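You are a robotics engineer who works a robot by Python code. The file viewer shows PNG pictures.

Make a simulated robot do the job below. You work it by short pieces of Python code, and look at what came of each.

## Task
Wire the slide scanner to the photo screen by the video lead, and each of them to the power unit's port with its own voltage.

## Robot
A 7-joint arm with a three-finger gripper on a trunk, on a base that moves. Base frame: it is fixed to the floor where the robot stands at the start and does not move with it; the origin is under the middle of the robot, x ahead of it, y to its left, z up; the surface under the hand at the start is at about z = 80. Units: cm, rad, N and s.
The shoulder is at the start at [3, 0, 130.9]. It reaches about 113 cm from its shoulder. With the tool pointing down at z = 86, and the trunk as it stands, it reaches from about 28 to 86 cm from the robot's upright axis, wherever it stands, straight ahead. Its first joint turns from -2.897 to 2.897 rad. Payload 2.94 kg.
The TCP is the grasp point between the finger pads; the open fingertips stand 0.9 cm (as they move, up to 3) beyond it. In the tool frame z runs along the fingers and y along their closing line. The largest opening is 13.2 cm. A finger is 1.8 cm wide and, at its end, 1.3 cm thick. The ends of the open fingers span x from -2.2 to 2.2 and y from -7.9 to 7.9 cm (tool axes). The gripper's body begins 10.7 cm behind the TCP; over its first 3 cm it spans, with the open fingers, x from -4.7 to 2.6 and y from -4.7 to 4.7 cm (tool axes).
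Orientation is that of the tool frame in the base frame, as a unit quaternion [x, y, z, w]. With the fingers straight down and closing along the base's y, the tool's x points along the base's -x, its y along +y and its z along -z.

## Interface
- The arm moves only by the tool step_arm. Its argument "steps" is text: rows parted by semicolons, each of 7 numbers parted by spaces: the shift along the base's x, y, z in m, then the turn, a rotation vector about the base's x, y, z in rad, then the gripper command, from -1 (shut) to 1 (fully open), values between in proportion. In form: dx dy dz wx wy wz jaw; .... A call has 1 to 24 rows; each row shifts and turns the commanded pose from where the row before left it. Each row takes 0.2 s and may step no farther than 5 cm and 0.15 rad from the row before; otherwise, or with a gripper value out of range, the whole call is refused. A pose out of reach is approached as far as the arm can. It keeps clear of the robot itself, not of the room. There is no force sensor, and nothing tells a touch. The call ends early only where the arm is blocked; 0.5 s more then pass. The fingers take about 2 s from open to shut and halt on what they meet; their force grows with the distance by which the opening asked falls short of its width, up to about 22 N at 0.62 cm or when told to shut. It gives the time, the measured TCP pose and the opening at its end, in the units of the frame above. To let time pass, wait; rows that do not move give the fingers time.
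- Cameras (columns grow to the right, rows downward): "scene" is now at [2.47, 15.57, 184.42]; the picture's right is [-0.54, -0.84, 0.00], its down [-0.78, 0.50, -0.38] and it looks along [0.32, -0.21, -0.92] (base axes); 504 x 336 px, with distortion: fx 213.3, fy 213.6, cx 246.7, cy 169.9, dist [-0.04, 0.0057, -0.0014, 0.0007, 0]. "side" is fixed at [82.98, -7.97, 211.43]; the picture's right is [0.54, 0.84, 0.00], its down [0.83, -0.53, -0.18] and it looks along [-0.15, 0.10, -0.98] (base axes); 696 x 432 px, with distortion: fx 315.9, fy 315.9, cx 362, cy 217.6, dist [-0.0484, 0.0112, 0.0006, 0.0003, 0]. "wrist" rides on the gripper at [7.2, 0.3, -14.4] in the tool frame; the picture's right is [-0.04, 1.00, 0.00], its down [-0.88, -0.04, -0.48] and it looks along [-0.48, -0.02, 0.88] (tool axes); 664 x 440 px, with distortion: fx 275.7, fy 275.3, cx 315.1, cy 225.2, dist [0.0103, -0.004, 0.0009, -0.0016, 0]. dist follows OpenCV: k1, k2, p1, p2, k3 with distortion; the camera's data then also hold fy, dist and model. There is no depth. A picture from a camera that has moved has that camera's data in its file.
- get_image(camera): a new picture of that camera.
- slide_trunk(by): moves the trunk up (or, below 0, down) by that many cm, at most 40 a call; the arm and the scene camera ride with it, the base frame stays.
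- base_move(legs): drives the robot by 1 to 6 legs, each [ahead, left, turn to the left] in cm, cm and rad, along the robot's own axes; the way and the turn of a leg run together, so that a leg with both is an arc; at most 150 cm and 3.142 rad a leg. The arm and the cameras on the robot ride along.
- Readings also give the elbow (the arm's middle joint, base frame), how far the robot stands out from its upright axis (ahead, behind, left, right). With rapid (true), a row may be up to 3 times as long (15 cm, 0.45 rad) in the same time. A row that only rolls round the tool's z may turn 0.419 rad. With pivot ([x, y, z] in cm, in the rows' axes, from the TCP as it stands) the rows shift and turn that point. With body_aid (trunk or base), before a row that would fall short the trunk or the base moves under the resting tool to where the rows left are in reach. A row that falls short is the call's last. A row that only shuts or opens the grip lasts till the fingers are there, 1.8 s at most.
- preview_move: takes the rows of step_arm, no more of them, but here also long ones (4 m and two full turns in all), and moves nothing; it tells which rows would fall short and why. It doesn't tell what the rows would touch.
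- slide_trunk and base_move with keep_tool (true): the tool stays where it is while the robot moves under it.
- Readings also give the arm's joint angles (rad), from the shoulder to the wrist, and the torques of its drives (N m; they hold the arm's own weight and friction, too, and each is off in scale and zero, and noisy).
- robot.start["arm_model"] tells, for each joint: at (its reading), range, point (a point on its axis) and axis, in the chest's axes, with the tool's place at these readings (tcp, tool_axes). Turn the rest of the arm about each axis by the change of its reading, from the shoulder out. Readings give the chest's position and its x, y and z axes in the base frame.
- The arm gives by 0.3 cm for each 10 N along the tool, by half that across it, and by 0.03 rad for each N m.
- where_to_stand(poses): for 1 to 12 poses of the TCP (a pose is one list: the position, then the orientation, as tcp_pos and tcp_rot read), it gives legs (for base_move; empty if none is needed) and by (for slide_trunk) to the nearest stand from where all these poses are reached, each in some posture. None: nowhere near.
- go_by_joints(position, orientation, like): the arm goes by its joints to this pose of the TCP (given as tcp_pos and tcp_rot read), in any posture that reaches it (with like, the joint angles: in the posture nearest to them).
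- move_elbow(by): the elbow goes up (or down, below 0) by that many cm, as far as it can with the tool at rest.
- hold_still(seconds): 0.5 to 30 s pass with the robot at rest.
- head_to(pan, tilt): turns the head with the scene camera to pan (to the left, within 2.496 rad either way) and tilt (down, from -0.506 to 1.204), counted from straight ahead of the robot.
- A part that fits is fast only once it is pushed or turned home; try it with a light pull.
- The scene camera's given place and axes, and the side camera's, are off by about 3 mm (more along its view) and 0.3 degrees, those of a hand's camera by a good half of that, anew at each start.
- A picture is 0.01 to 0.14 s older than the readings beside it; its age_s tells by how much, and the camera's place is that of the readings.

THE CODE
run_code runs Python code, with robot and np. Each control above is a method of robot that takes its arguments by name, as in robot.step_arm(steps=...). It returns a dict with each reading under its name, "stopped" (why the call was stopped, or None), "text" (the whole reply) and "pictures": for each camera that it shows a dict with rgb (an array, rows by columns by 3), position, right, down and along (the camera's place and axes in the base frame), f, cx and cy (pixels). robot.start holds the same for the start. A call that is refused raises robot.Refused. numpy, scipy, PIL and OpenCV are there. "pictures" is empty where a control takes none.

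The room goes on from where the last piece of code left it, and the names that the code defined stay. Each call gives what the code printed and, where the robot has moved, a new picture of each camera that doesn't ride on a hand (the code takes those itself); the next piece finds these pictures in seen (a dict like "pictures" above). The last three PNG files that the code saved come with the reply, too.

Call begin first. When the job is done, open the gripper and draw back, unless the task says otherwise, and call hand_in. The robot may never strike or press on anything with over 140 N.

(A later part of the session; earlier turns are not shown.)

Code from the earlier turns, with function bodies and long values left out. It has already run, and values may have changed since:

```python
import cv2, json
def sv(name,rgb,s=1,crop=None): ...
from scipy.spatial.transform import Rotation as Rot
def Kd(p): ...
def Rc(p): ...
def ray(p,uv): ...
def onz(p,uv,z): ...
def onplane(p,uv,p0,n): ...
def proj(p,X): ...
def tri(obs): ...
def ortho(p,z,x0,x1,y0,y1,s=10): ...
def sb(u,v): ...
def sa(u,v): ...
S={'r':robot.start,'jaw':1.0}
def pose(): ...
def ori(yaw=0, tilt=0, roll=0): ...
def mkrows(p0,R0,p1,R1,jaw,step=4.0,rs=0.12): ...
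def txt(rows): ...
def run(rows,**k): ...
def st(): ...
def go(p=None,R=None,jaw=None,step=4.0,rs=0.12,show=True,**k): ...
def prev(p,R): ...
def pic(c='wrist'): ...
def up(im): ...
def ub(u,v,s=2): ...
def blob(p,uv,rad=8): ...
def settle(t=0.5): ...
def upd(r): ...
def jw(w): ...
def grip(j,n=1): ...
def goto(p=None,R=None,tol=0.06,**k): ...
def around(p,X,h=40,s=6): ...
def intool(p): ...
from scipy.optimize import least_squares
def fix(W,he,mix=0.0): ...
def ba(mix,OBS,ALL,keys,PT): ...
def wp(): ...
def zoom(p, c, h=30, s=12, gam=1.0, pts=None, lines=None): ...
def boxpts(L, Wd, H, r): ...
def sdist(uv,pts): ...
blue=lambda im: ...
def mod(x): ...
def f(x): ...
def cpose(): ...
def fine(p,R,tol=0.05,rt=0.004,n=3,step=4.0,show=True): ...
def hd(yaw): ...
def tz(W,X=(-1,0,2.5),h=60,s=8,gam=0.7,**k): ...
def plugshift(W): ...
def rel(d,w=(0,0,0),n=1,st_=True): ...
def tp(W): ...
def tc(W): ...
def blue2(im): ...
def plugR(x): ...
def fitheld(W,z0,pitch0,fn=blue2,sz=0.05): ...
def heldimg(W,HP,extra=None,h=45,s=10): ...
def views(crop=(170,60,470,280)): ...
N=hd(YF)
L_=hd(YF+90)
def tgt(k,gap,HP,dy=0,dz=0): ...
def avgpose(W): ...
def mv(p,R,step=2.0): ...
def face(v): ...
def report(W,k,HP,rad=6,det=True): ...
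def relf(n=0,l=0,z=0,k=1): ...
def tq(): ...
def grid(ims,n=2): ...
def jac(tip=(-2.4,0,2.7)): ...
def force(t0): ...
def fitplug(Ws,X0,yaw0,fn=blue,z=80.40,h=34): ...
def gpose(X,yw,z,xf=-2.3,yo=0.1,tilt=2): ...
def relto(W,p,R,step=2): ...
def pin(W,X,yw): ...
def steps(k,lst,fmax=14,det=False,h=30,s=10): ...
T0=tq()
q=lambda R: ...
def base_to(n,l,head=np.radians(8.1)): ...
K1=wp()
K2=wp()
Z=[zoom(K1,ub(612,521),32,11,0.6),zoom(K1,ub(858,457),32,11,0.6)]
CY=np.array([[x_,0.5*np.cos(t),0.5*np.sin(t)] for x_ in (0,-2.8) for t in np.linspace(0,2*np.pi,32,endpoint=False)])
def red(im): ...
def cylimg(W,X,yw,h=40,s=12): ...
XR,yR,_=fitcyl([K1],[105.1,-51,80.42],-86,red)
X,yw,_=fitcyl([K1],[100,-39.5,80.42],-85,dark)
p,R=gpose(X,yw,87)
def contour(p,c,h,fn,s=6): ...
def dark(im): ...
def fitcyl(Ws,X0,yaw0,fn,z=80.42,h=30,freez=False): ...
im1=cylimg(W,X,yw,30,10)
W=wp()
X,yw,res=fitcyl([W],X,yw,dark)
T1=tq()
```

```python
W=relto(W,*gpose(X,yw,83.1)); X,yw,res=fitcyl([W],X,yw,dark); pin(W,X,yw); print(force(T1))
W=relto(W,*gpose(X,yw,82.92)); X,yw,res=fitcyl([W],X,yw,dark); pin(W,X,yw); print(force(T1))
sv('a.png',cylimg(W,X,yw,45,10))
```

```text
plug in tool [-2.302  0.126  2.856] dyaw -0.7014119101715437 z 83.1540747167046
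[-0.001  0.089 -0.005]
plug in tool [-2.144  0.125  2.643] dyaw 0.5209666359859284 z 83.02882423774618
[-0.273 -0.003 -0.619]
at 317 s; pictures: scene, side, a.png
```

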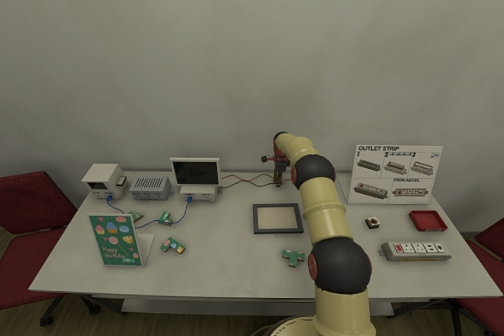

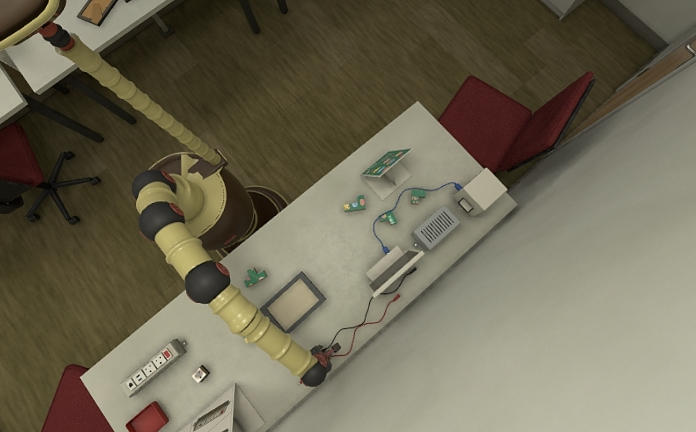

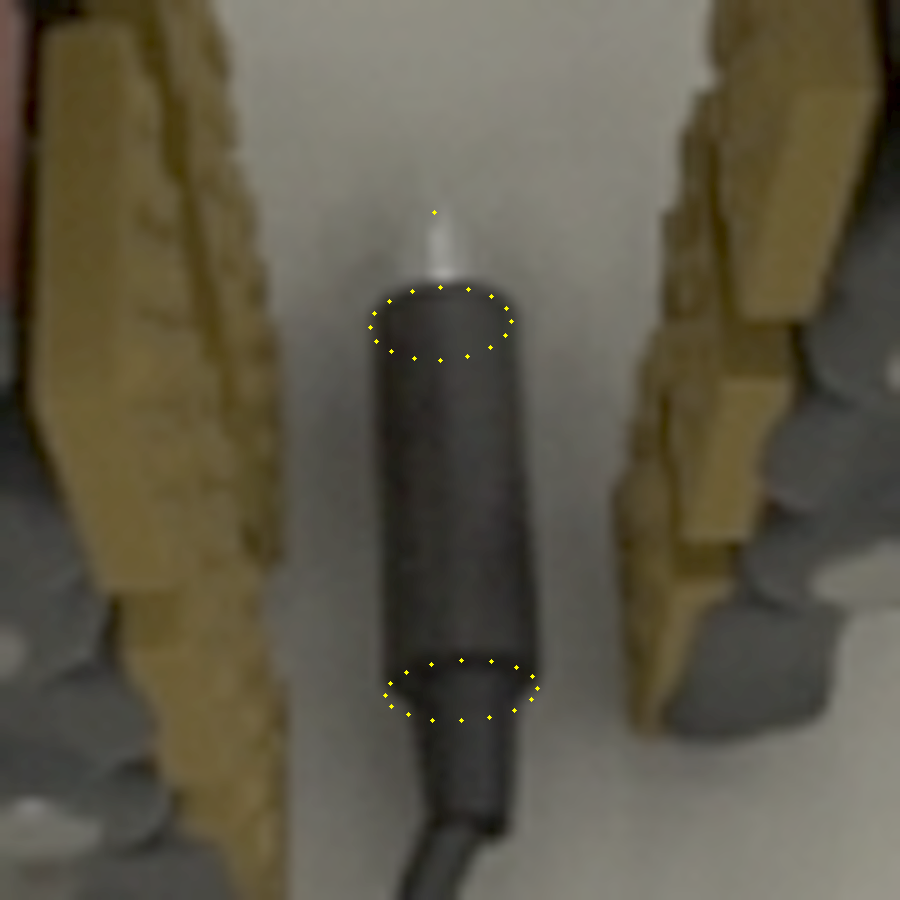

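```python
rel(-hd(yw)*0.22); rel([0,0,-0.12]); W=wp(); X,yw,res=fitcyl([W],X,yw,dark); pin(W,X,yw); print(force(T1)); G0=W
grip(jw(1.5),1); grip(-1,2); G1=wp(); print(avgpose(G1)[0],force(T1))
rel([0,0,3],n=2); G2=wp(); print(S['r']['gripper_width'])
def bimg(W,HP,h=45,s=10,gam=0.55,lines=None):
    q=tc(W); R=plugR(HP)
    pts=np.vstack([CY[:32:4],CY[32::4],[[0.95,0,0],[0.8,.275,0],[0.8,-.275,0]]])
    return zoom(q,proj(q,[-2,0,2.5])[0],h,s,gam,pts=R.apply(pts)+HP[:3],lines=lines)[0]
HP=np.r_[G0['tcp'][1].inv().apply(X-G0['tcp'][0]),0,2,0]; print(HP)
sv('a.png',np.hstack([bimg(G1,HP,36),bimg(G2,HP,36)]))
```

```text
plug in tool [-2.409  0.035  2.614] dyaw 0.8340351100928842 z 82.91790941677382
[ 0.461 -0.212 -2.95 ]
width 1.51
width 1.1
[ 99.683 -37.061  82.799] [ 0.127 -0.034 -1.065]
1.1
[-2.409  0.035  2.614  0.     2.     0.   ]
at 324 s; pictures: scene, side, a.png
```

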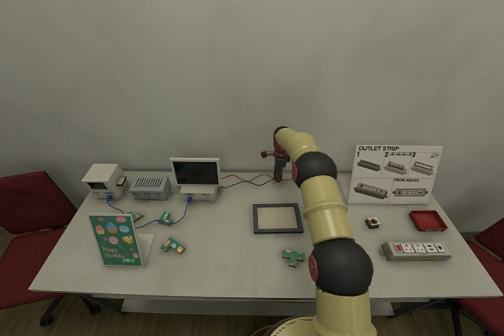

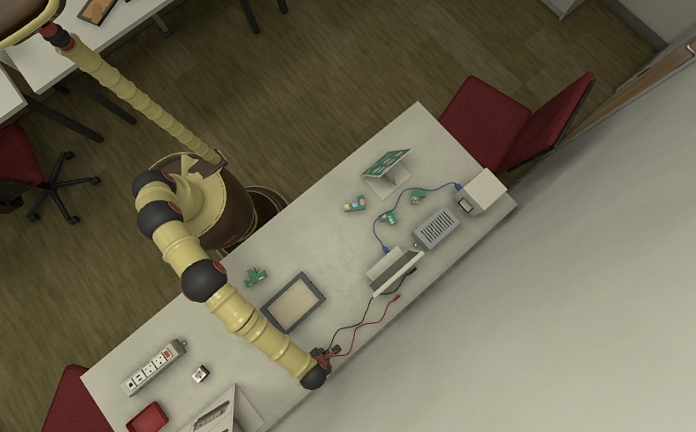

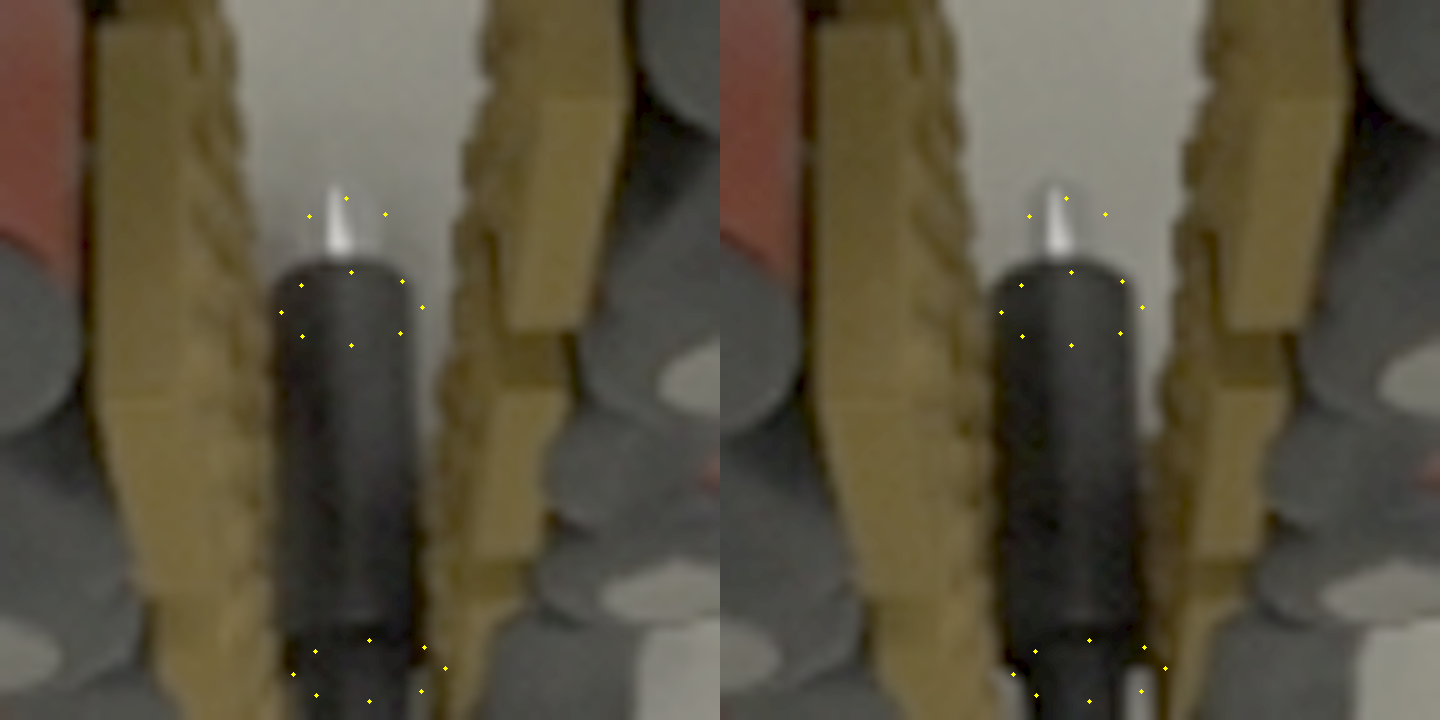

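```python
HP=np.array([-2.44,0.115,2.5,-0.5,2,0]); GB=G2
go([99,-44,94],ori(-82,2),step=1.5)
go([96,-49,108],ori(-82,2),step=1.5); settle()
def views(crop=(60,120,380,300)):
    a=pic('scene'); b=pic('side')
    sv('a.png',a['rgb'],4,crop); sv('b.png',ortho(b,80,28,112,-64,62,10)); return a,b
a,b=views()
```

```text
t 325.6 tcp [ 98.82 -43.99  94.09] yaw/tilt/roll [-81.972   1.789   0.037] w 1.1 q [0.044, 0.764, 0.333, 0.922, -0.033, 1.115, 1.552] elbow [58.95, -47.75, 135.74] base [19.04, -52.07, 0.151] trunk [-19.1, 34.9]
t 328.3 tcp [ 96.34 -49.17 107.87] yaw/tilt/roll [-81.883   2.287   0.163] w 1.1 q [0.108, 0.6, 0.274, 0.972, -0.04, 1.283, 1.485] elbow [54.41, -49.86, 142.75] base [19.04, -52.07, 0.151] trunk [-19.1, 34.9]
at 329 s; pictures: scene, side, a.png, b.png
```

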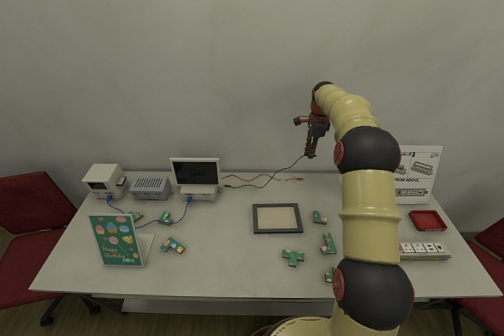

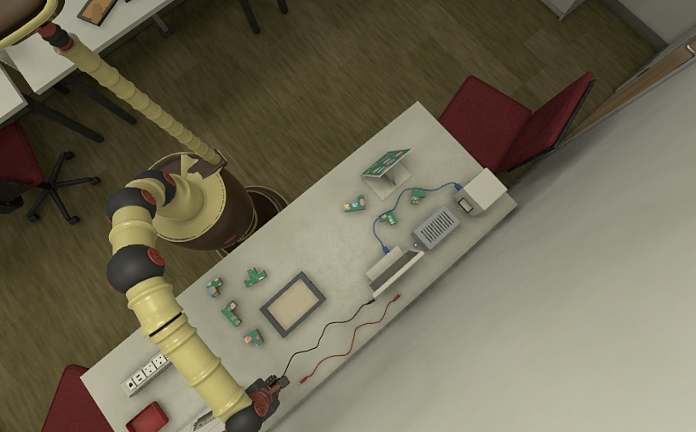

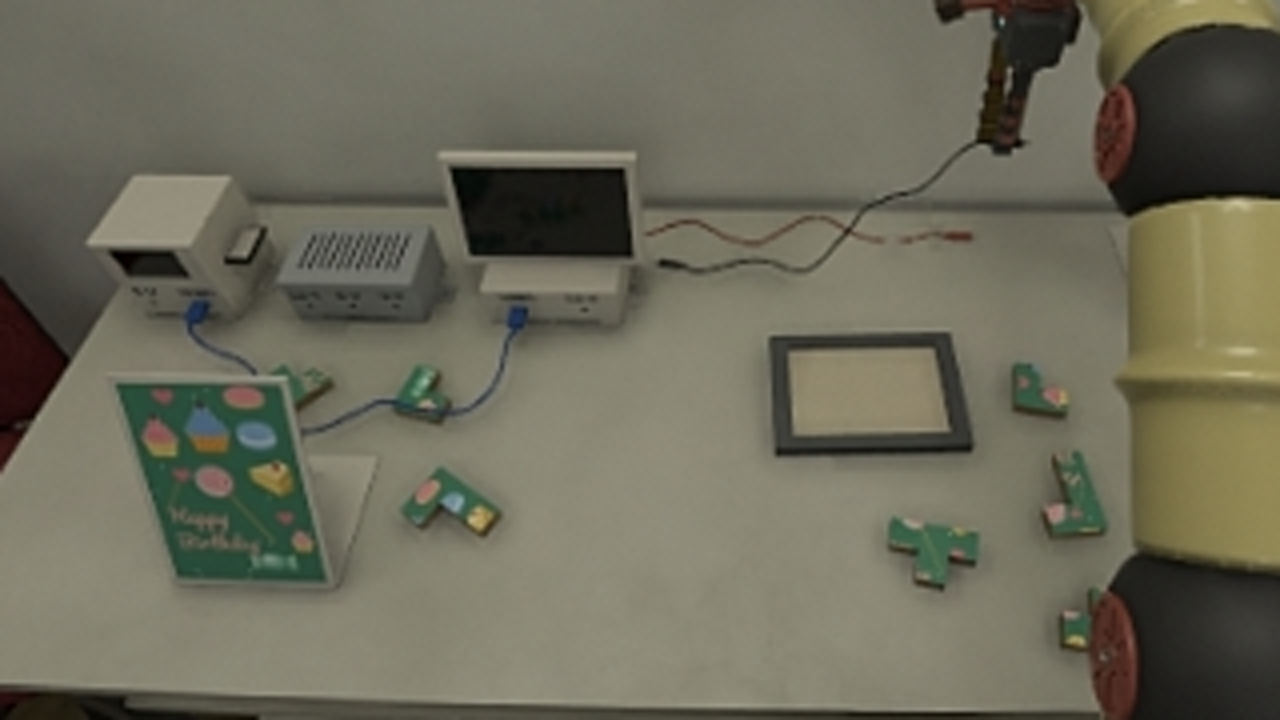

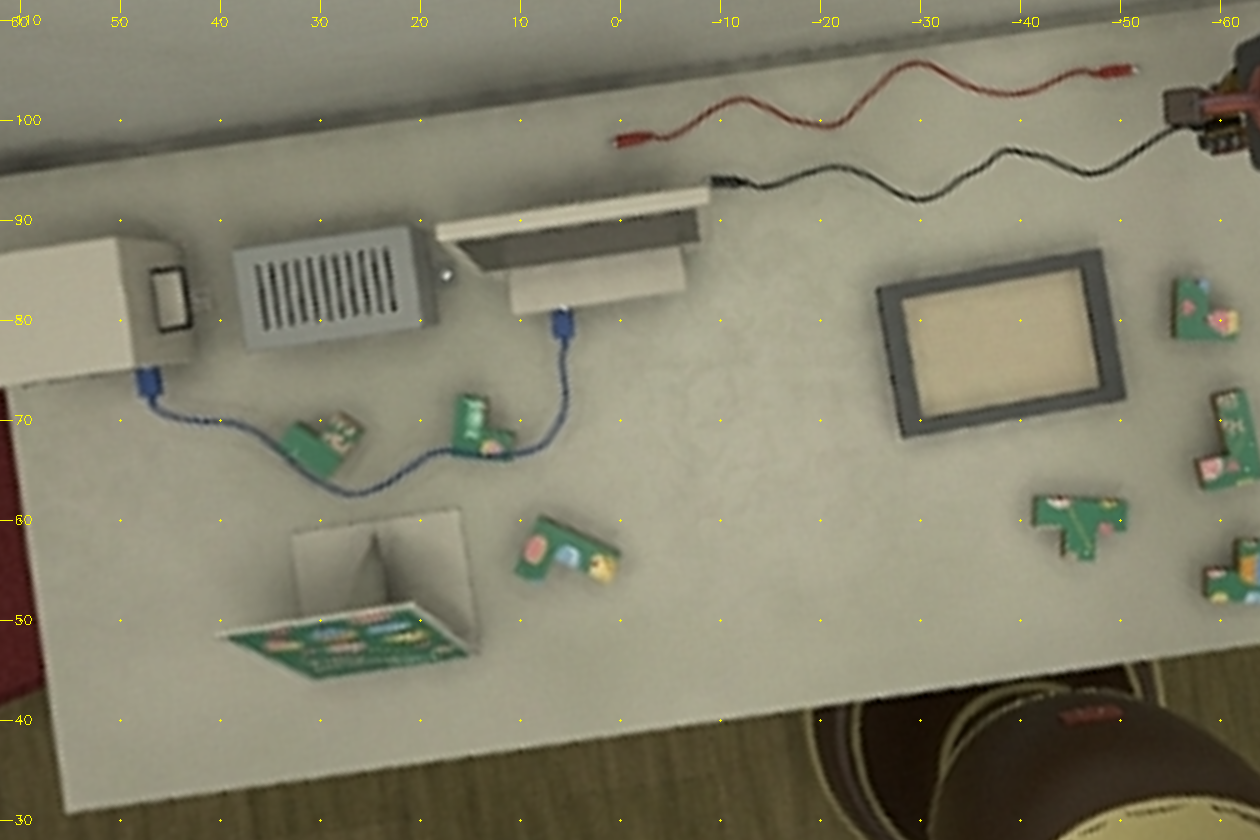

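```python
go([88,-40,121],ori(-100,2),step=1.5)
go([72,-24,121],ori(-100,2),step=1.5)
go([56,-19,121],ori(-70,2),step=1.5); settle()
a,b=views()
```

```text
t 332.4 tcp [ 87.59 -39.95 121.01] yaw/tilt/roll [-99.661   1.979  -0.321] w 1.1 q [-0.033, 0.386, 0.234, 1.077, -0.028, 1.456, 1.929] elbow [46.37, -46.89, 149.58] base [19.04, -52.07, 0.151] trunk [-19.1, 34.9]
t 336.1 tcp [ 72.06 -24.05 120.87] yaw/tilt/roll [-100.39     2.201   -0.044] w 1.1 q [-0.365, 0.119, 0.321, 1.363, -0.03, 1.36, 2.271] elbow [35.78, -43.68, 153.86] base [19.04, -52.07, 0.151] trunk [-19.1, 34.9]
t 339.1 tcp [ 56.02 -18.89 121.12] yaw/tilt/roll [-69.89    1.811   0.008] w 1.1 q [-0.628, -0.14, 0.374, 1.625, -0.03, 1.293, 2.007] elbow [26.16, -47.27, 156.11] base [19.04, -52.07, 0.151] trunk [-19.1, 34.9]
at 340 s; pictures: scene, side, a.png, b.png
```

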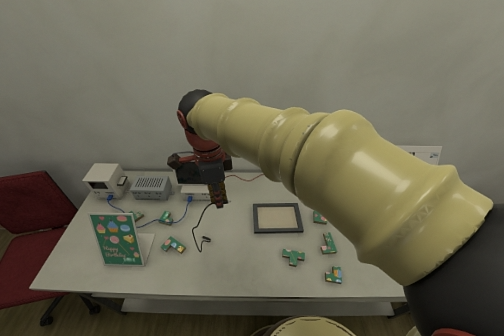

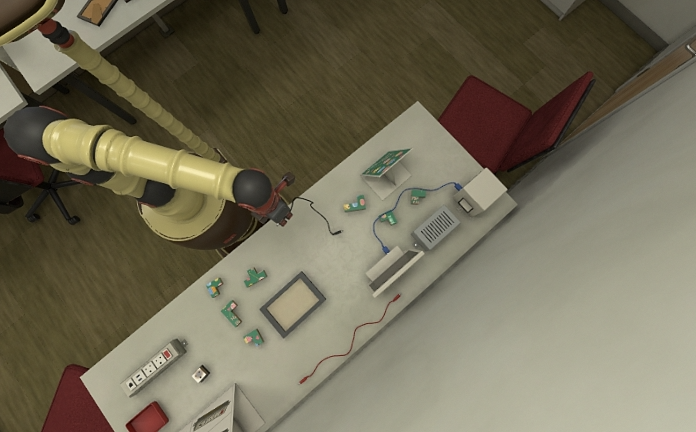

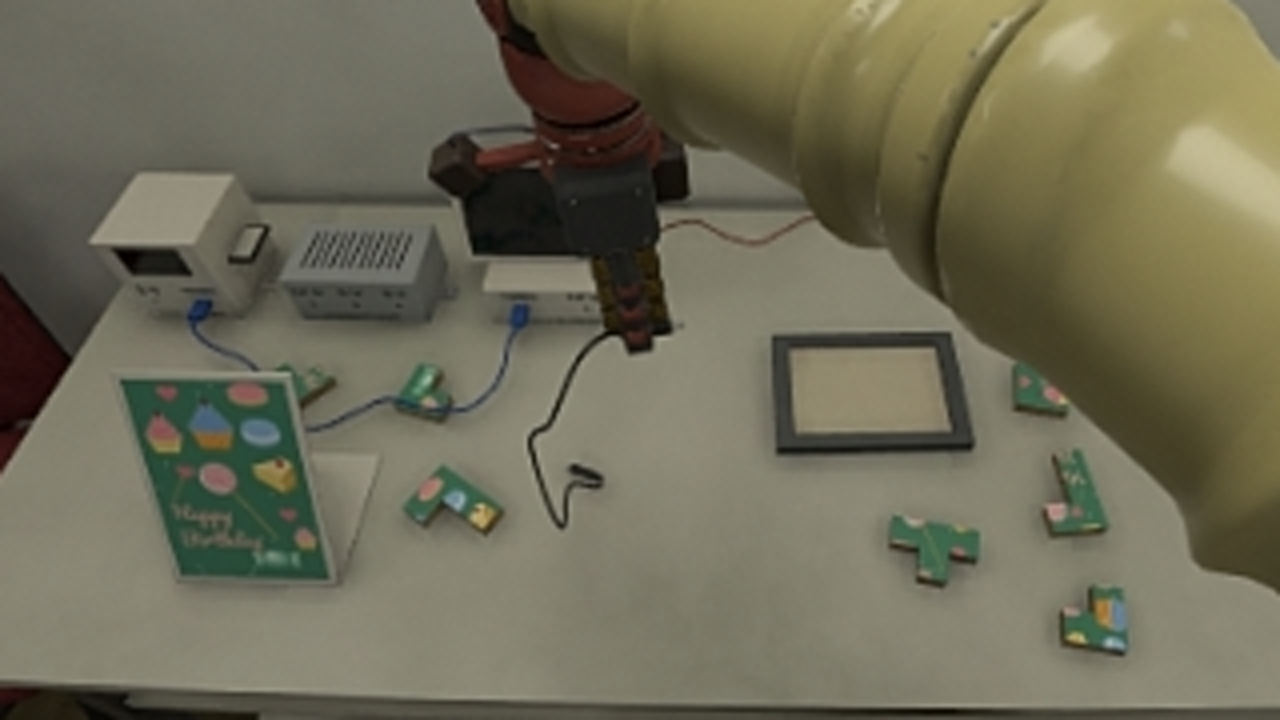

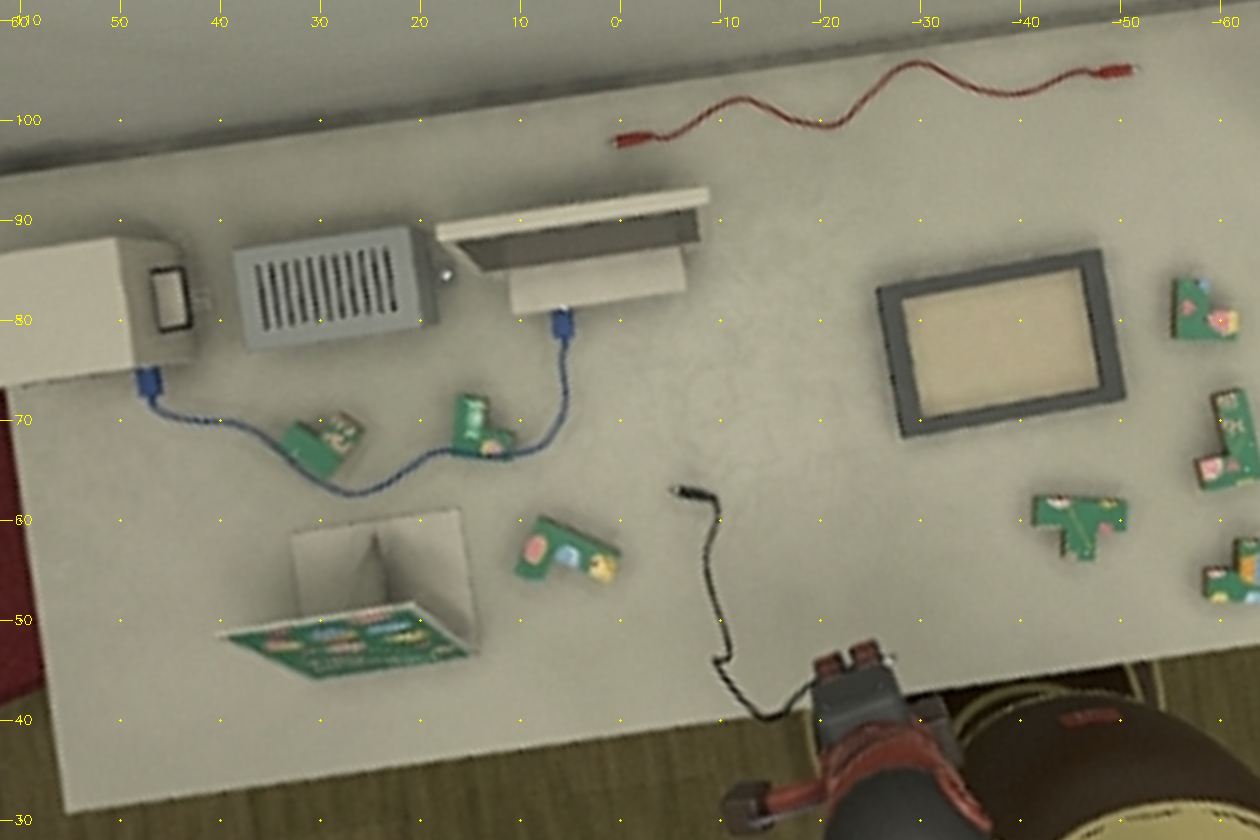

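```python
go([62,-22,121],ori(-30,2),step=1.5)
upd(robot.slide_trunk(by=16)); st()
go([63,-24,137],ori(8,2),step=1.5); settle()
def base_to(n,l,keep=False):
    x,y,h=S['r']['robot x, y, heading']; t=(N*n+L_*l)[:2]-[x,y]
    a=t@[np.cos(h),np.sin(h)]; s_=t@[-np.sin(h),np.cos(h)]
    r=upd(robot.base_move(legs=[[float(a),float(s_),0.0]],keep_tool=keep)); st()
    x,y,h=S['r']['robot x, y, heading']; print('base n,l',face(np.array([x,y,0]))[:2],h)
base_to(7,-45,True)
base_to(7,12,True)
upd(robot.head_to(pan=-0.15,tilt=0.9))
a,b=views((170,100,470,280))
```

```text
t 342.1 tcp [ 62.13 -22.1  120.89] yaw/tilt/roll [-30.017   2.      0.062] w 1.1 q [-0.497, -0.093, 0.367, 1.58, -0.033, 1.271, 1.182] elbow [28.34, -46.6, 155.53] base [19.04, -52.07, 0.151] trunk [-19.1, 34.9]
t 344.7 tcp [ 62.22 -21.98 136.94] yaw/tilt/roll [-30.017   2.      0.062] w 1.1 q [-0.497, -0.077, 0.335, 1.593, -0.033, 1.272, 1.182] elbow [28.47, -46.7, 171.7] base [19.04, -52.07, 0.151] trunk [-35.1, 18.9]
t 347.2 tcp [ 62.73 -24.13 137.28] yaw/tilt/roll [ 7.794  1.6   -0.109] w 1.1 q [-0.445, -0.101, 0.337, 1.614, -0.014, 1.262, 0.466] elbow [27.97, -47.51, 171.8] base [19.04, -52.07, 0.151] trunk [-35.1, 18.9]
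t 350.6 tcp [ 62.94 -24.04 137.1 ] yaw/tilt/roll [ 7.917  2.067 -0.028] w 1.1 q [-0.234, -0.079, 0.333, 1.592, -0.007, 1.257, 0.253] elbow [23.75, -39.86, 171.73] base [13.48, -43.43, 0.151] trunk [-35.0, 19.0]
base n,l [  7.226 -44.896] 0.151
t 362.5 tcp [ 62.98 -25.15 137.11] yaw/tilt/roll [7.687 1.974 0.327] w 1.1 q [0.766, 0.361, 0.222, 1.127, 0.028, 1.403, -0.756] elbow [27.87, -0.98, 165.9] base [5.37, 12.29, 0.144] trunk [-35.0, 19.0]
base n,l [ 7.048 11.411] 0.144
at 364 s; pictures: scene, side, a.png, b.png
```

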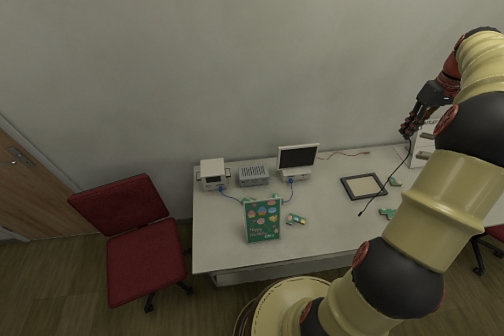

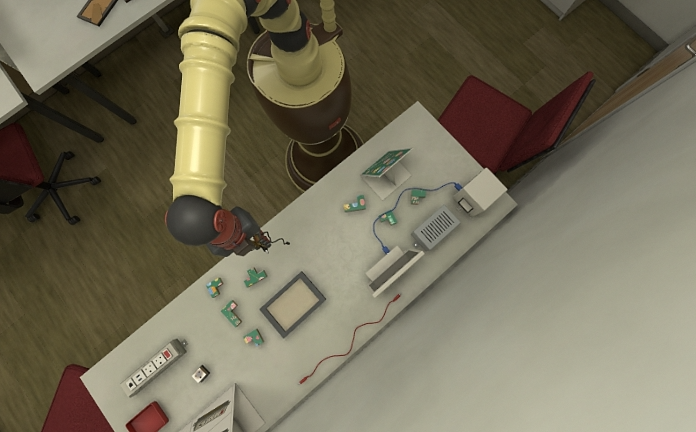

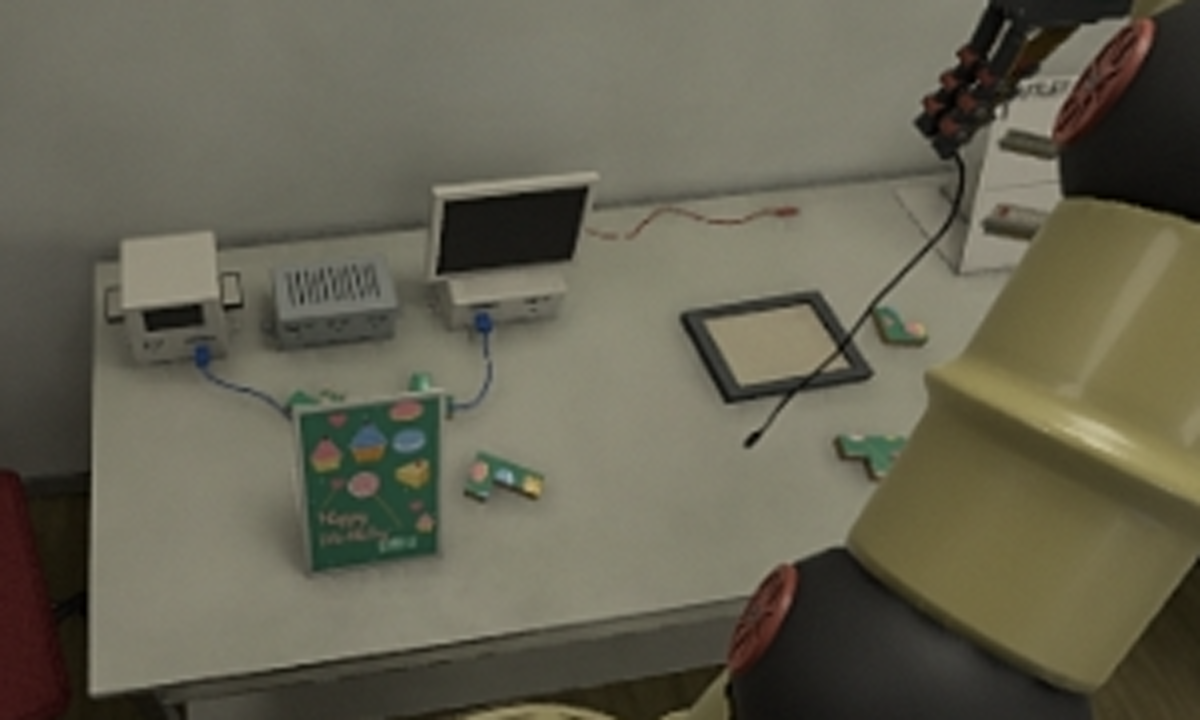

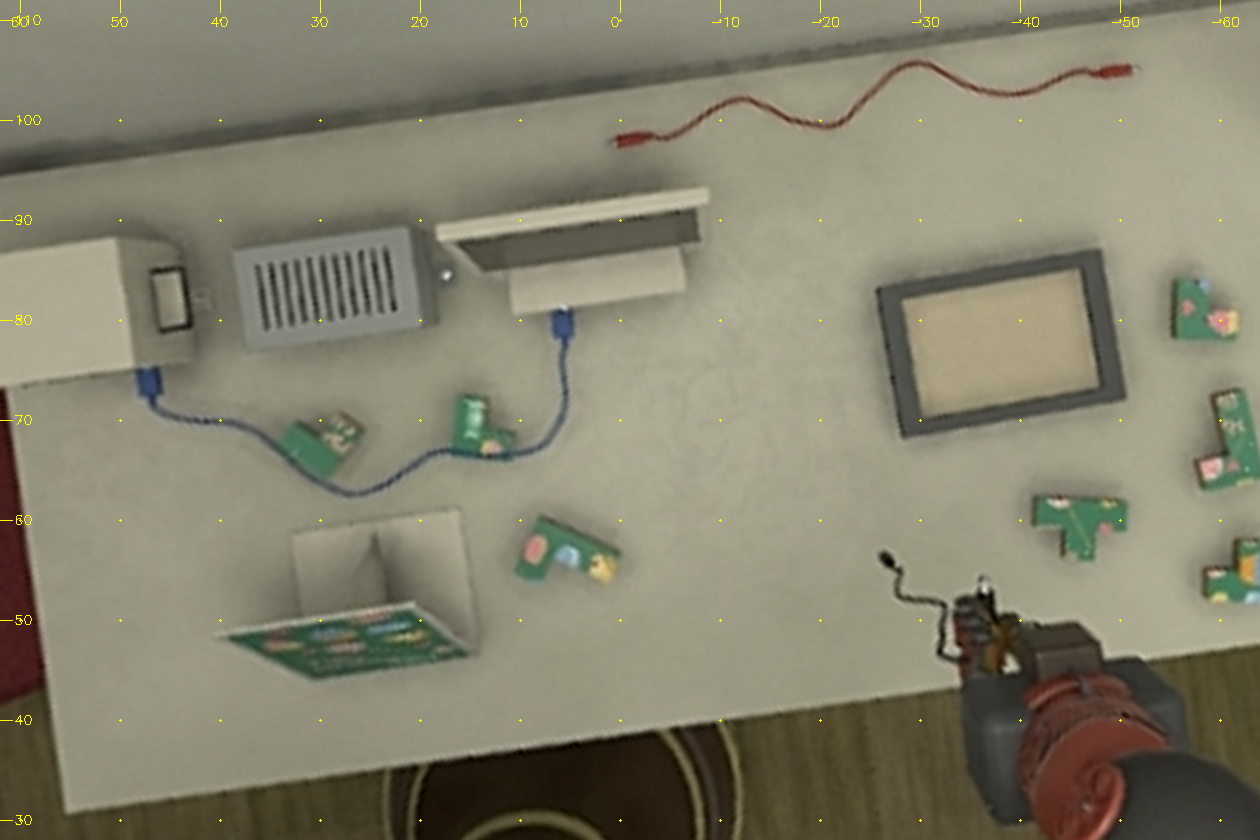

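```python
Xt,e=tri([(a,(170+751/4,100+440/4)),(b,proj(b,[56.1,-26.5,80])[0])]); print(Xt,e)
zt=137.1-(Xt[2]-2.3-79.92); print('touch at tcp z',zt)
go([66,-27,zt+0.7],ori(20,2),step=1.0); settle(2)
go([67,-17,zt-3],ori(25,2),step=1.0)
go([68,-7,zt-8],ori(30,2),step=1.0); settle()
a,b=views((170,100,470,280))
```

```text
[ 57.694 -25.42   87.902] [0.039, 0.039]
touch at tcp z 131.41813119917947
t 370.4 tcp [ 65.83 -26.59 132.09] yaw/tilt/roll [19.923  1.978  0.002] w 1.1 q [0.761, 0.45, 0.239, 1.082, 0.03, 1.344, -0.965] elbow [30.76, -2.5, 163.19] base [5.38, 12.28, 0.144] trunk [-35.0, 19.0]
t 375.1 tcp [ 67.1  -16.85 128.53] yaw/tilt/roll [24.818  1.703 -0.257] w 1.1 q [0.628, 0.332, 0.319, 1.248, 0.026, 1.216, -0.92] elbow [29.95, 1.52, 164.96] base [5.37, 12.28, 0.144] trunk [-35.0, 19.0]
t 378.0 tcp [ 67.94  -7.02 123.43] yaw/tilt/roll [29.912  2.2    0.243] w 1.1 q [0.487, 0.262, 0.398, 1.375, 0.038, 1.079, -0.878] elbow [29.62, 5.28, 165.47] base [5.37, 12.28, 0.144] trunk [-35.0, 19.0]
at 379 s; pictures: scene, side, a.png, b.png
```

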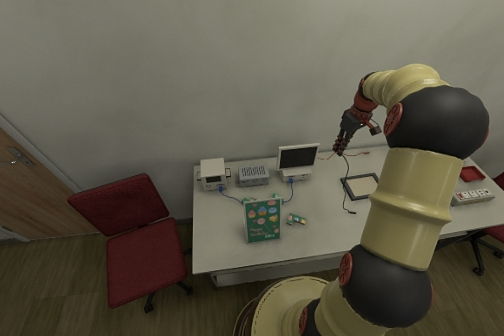

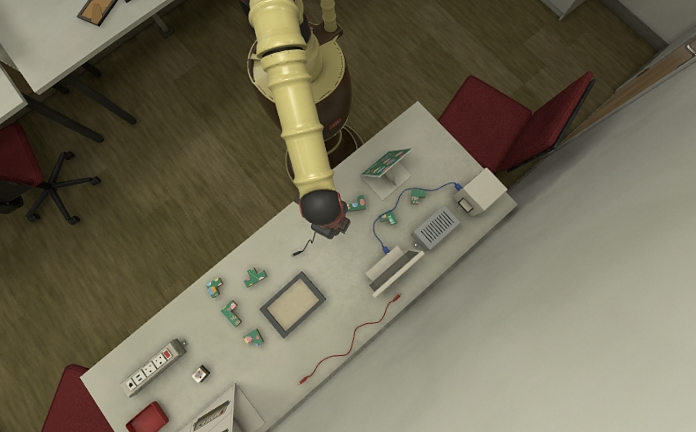

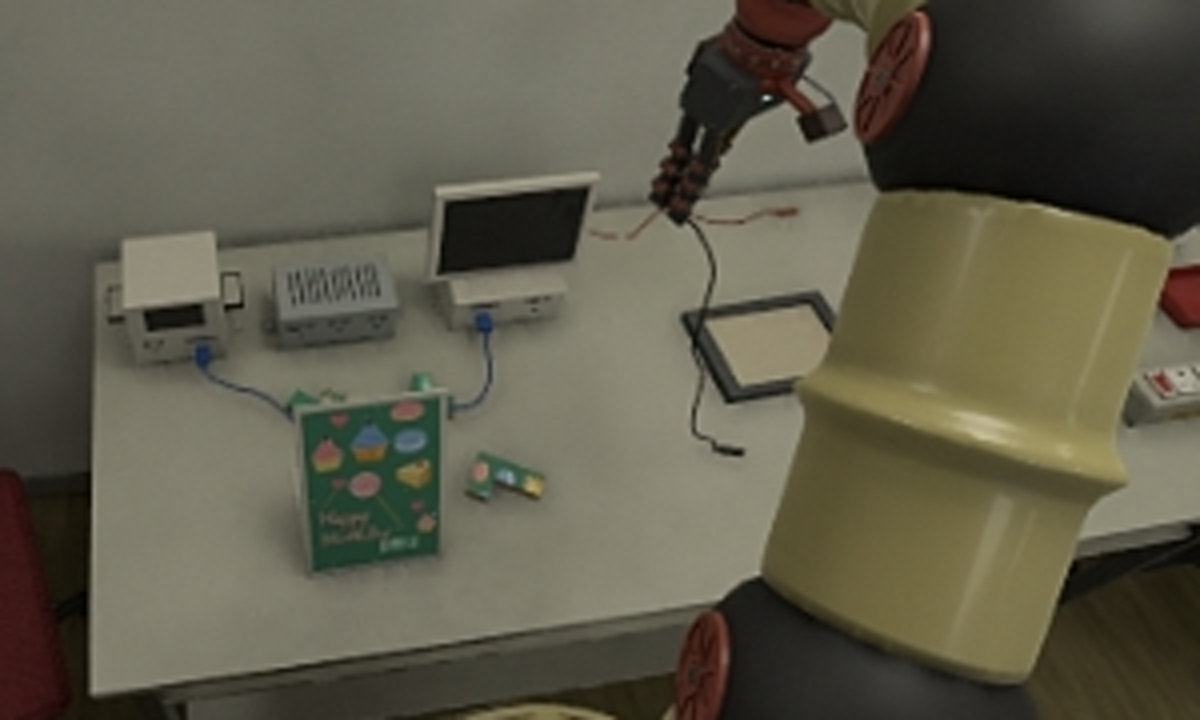

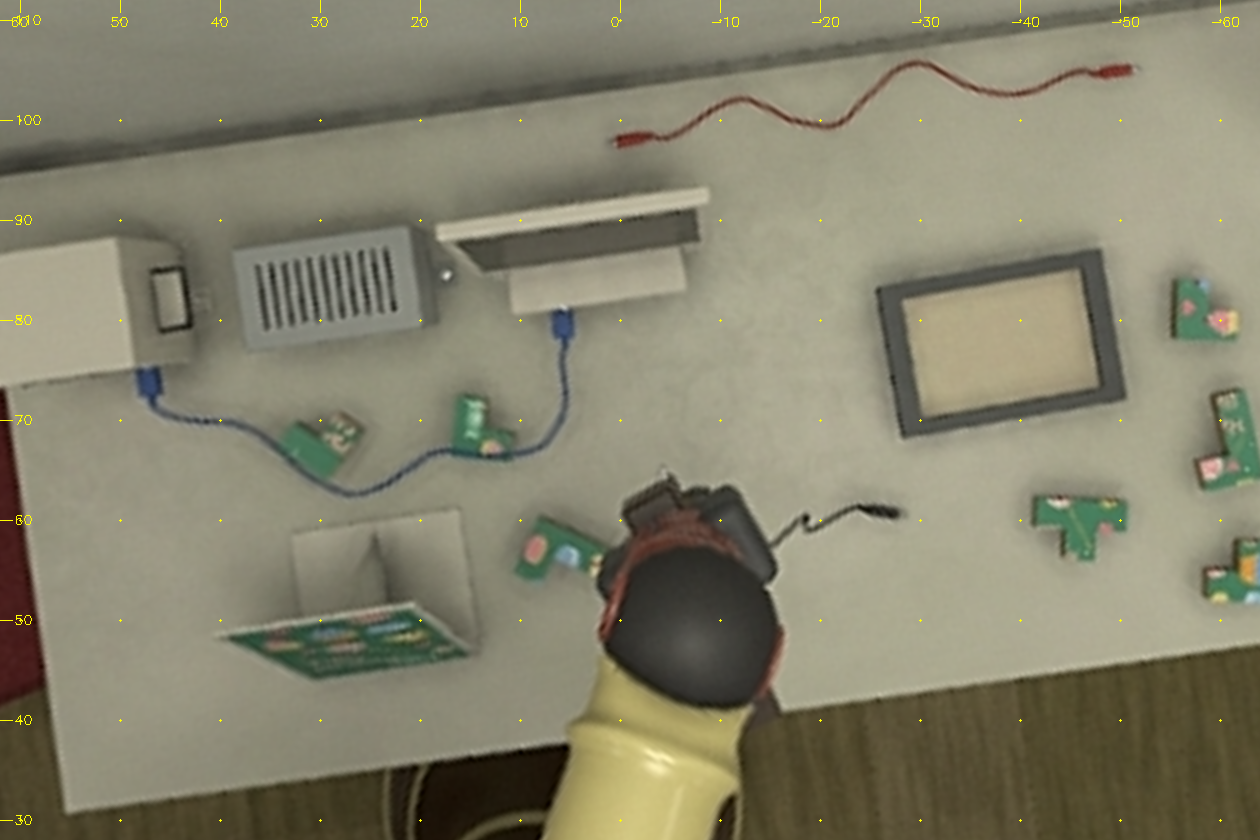

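```python
go([72,10,114],ori(20,2),step=1.5)
go([72.5,24,103],ori(8,2),step=1.5)
go([72.5,25,89],ori(8,2),step=1.5); settle()
p,R=tgt('p5',3.0,HP,dz=-0.1); W=mv(p,R,1.0); report(W,'p5',HP,5)
a,b=views((170,100,470,280))
sv('a.png',np.hstack([bimg(GB,HP,45,8),bimg(W,HP,45,8)])); sv('c.png',up(W['rgb']),2)
```

```text
t 382.4 tcp [ 72.12   9.88 114.09] yaw/tilt/roll [20.169  1.979 -0.003] w 1.1 q [0.202, 0.337, 0.471, 1.391, 0.019, 0.904, -0.417] elbow [34.82, 11.21, 162.26] base [5.37, 12.28, 0.144] trunk [-35.0, 19.0]
t 385.4 tcp [ 72.21  24.05 102.94] yaw/tilt/roll [8.148 2.074 0.082] w 1.1 q [-0.026, 0.476, 0.539, 1.349, 0.0, 0.733, 0.033] elbow [39.14, 18.13, 156.53] base [5.37, 12.28, 0.144] trunk [-35.0, 19.0]
t 388.6 tcp [72.72 24.99 89.02] yaw/tilt/roll [8.148 2.074 0.082] w 1.1 q [-0.038, 0.696, 0.599, 1.241, 0.0, 0.562, 0.045] elbow [44.39, 19.53, 147.92] base [5.37, 12.28, 0.144] trunk [-35.0, 19.0]
body front rel port (n,l,z) by readings [-3.053 -0.176 -0.077]  ang(yaw,pitch,roll) [-0.03   0.143 -0.051]
   by picture [-3.116 -0.19  -0.128] px off [0.204 1.074] area 36.8
at 391 s; pictures: scene, side, b.png, a.png, c.png
```

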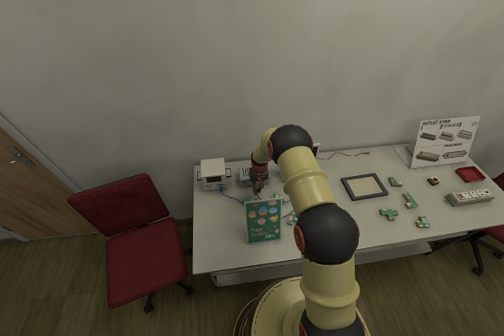

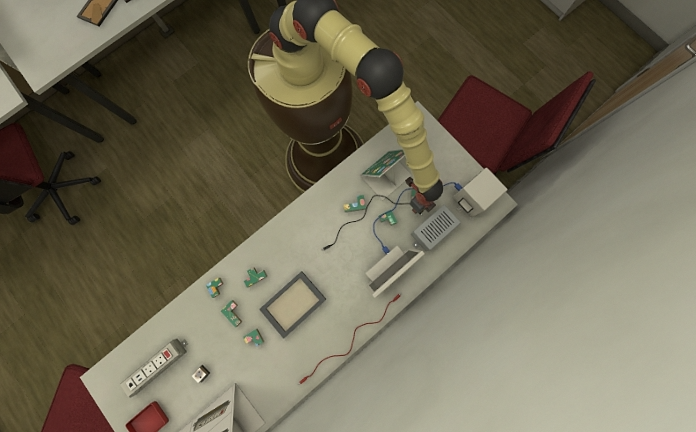

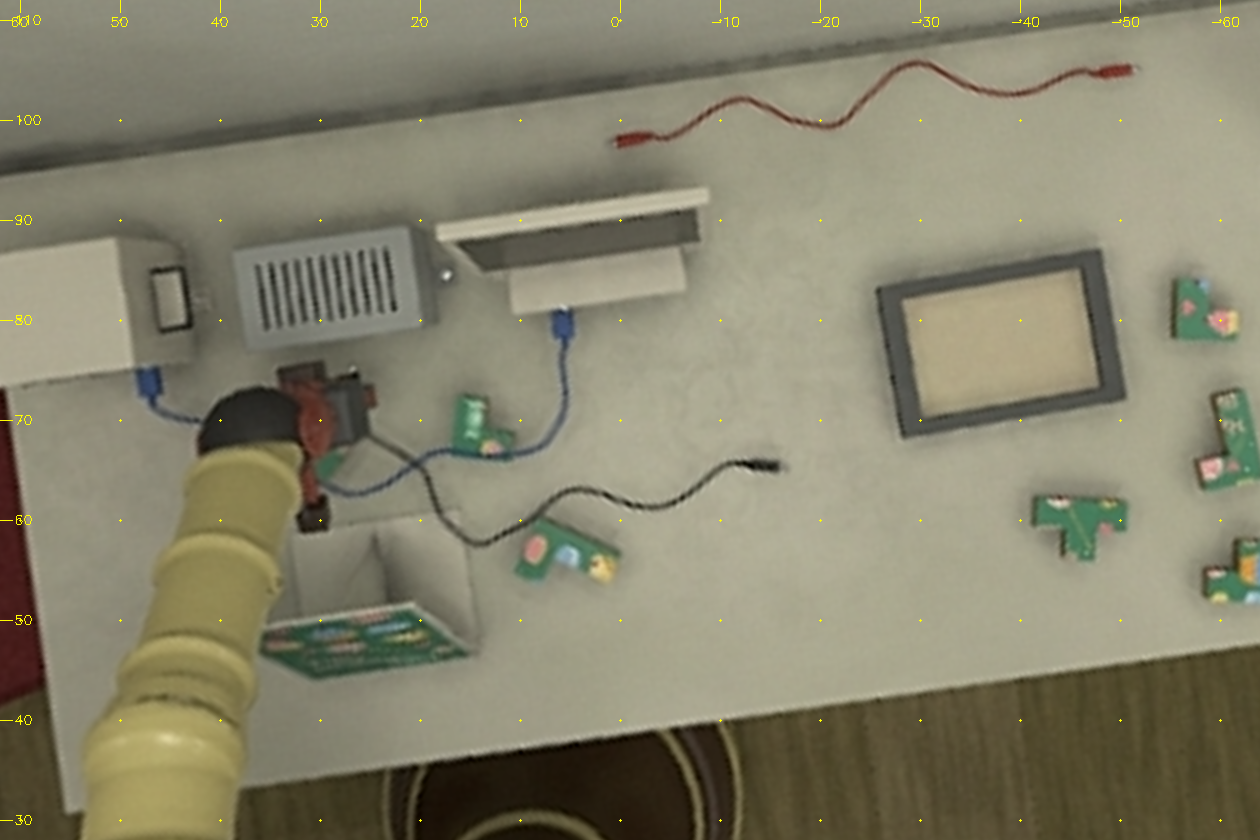

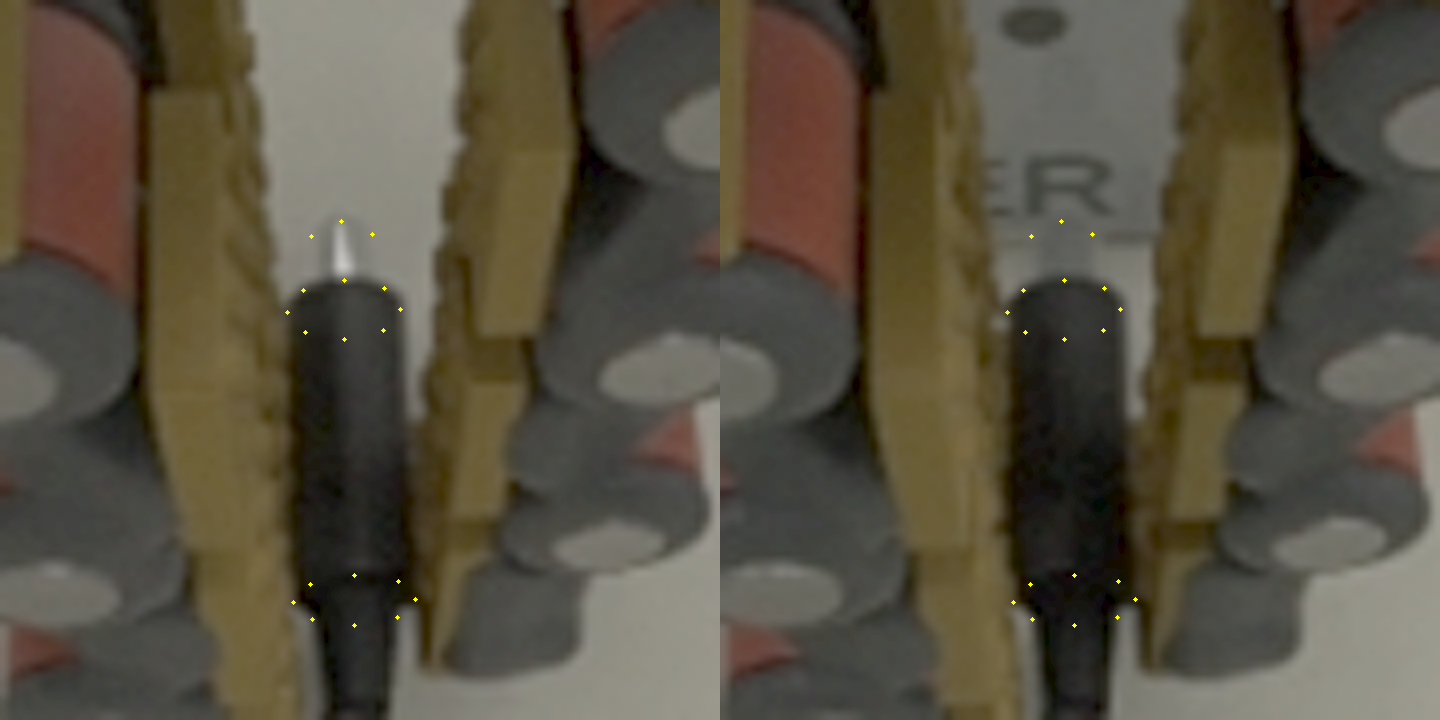

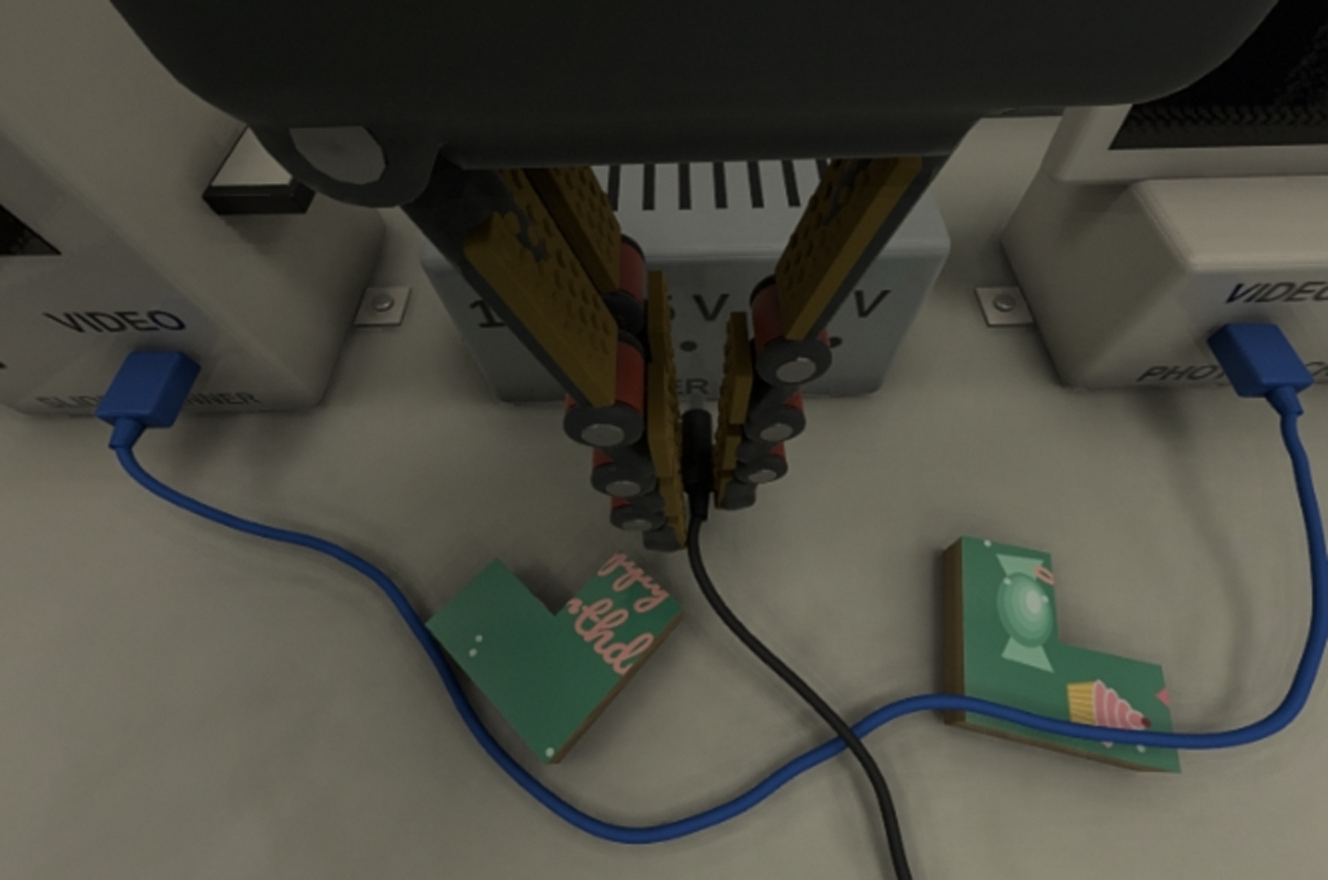

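```python
HP[1]=0.10
def steps(k,lst,fmax=14,det=False,h=24,s=12):
    ims=[]
    for n,l,z in lst:
        relf(n,l,z,2); W=wp(); report(W,k,HP,4,det=det); F=force(T0); print('   F',F,S['r']['gripper_width']); ims.append(bimg(W,HP,h=h,s=s))
        if F[0]>fmax or F[0]<-2.5: break
    sv('a.png',grid(ims)); return W
T0=tq()
W=steps('p5',[(0.8,0.2,0),(0.5,0,0)],det=True,h=30); T0=tq()
```

```text
body front rel port (n,l,z) by readings [-2.318  0.058 -0.137]  ang(yaw,pitch,roll) [-0.099  0.21  -0.117]
   by picture [-2.299  0.033 -0.122] px off [ 0.328 -0.335] area 38.3
   F [-0.281  0.135  0.88 ] 1.1
body front rel port (n,l,z) by readings [-1.946  0.109 -0.02 ]  ang(yaw,pitch,roll) [ 0.026  0.194 -0.108]
   by picture [-1.904  0.066  0.011] px off [ 0.56  -0.719] area 37.6
   F [-0.476  0.073  1.139] 1.1
at 393 s; pictures: scene, side, a.png
```

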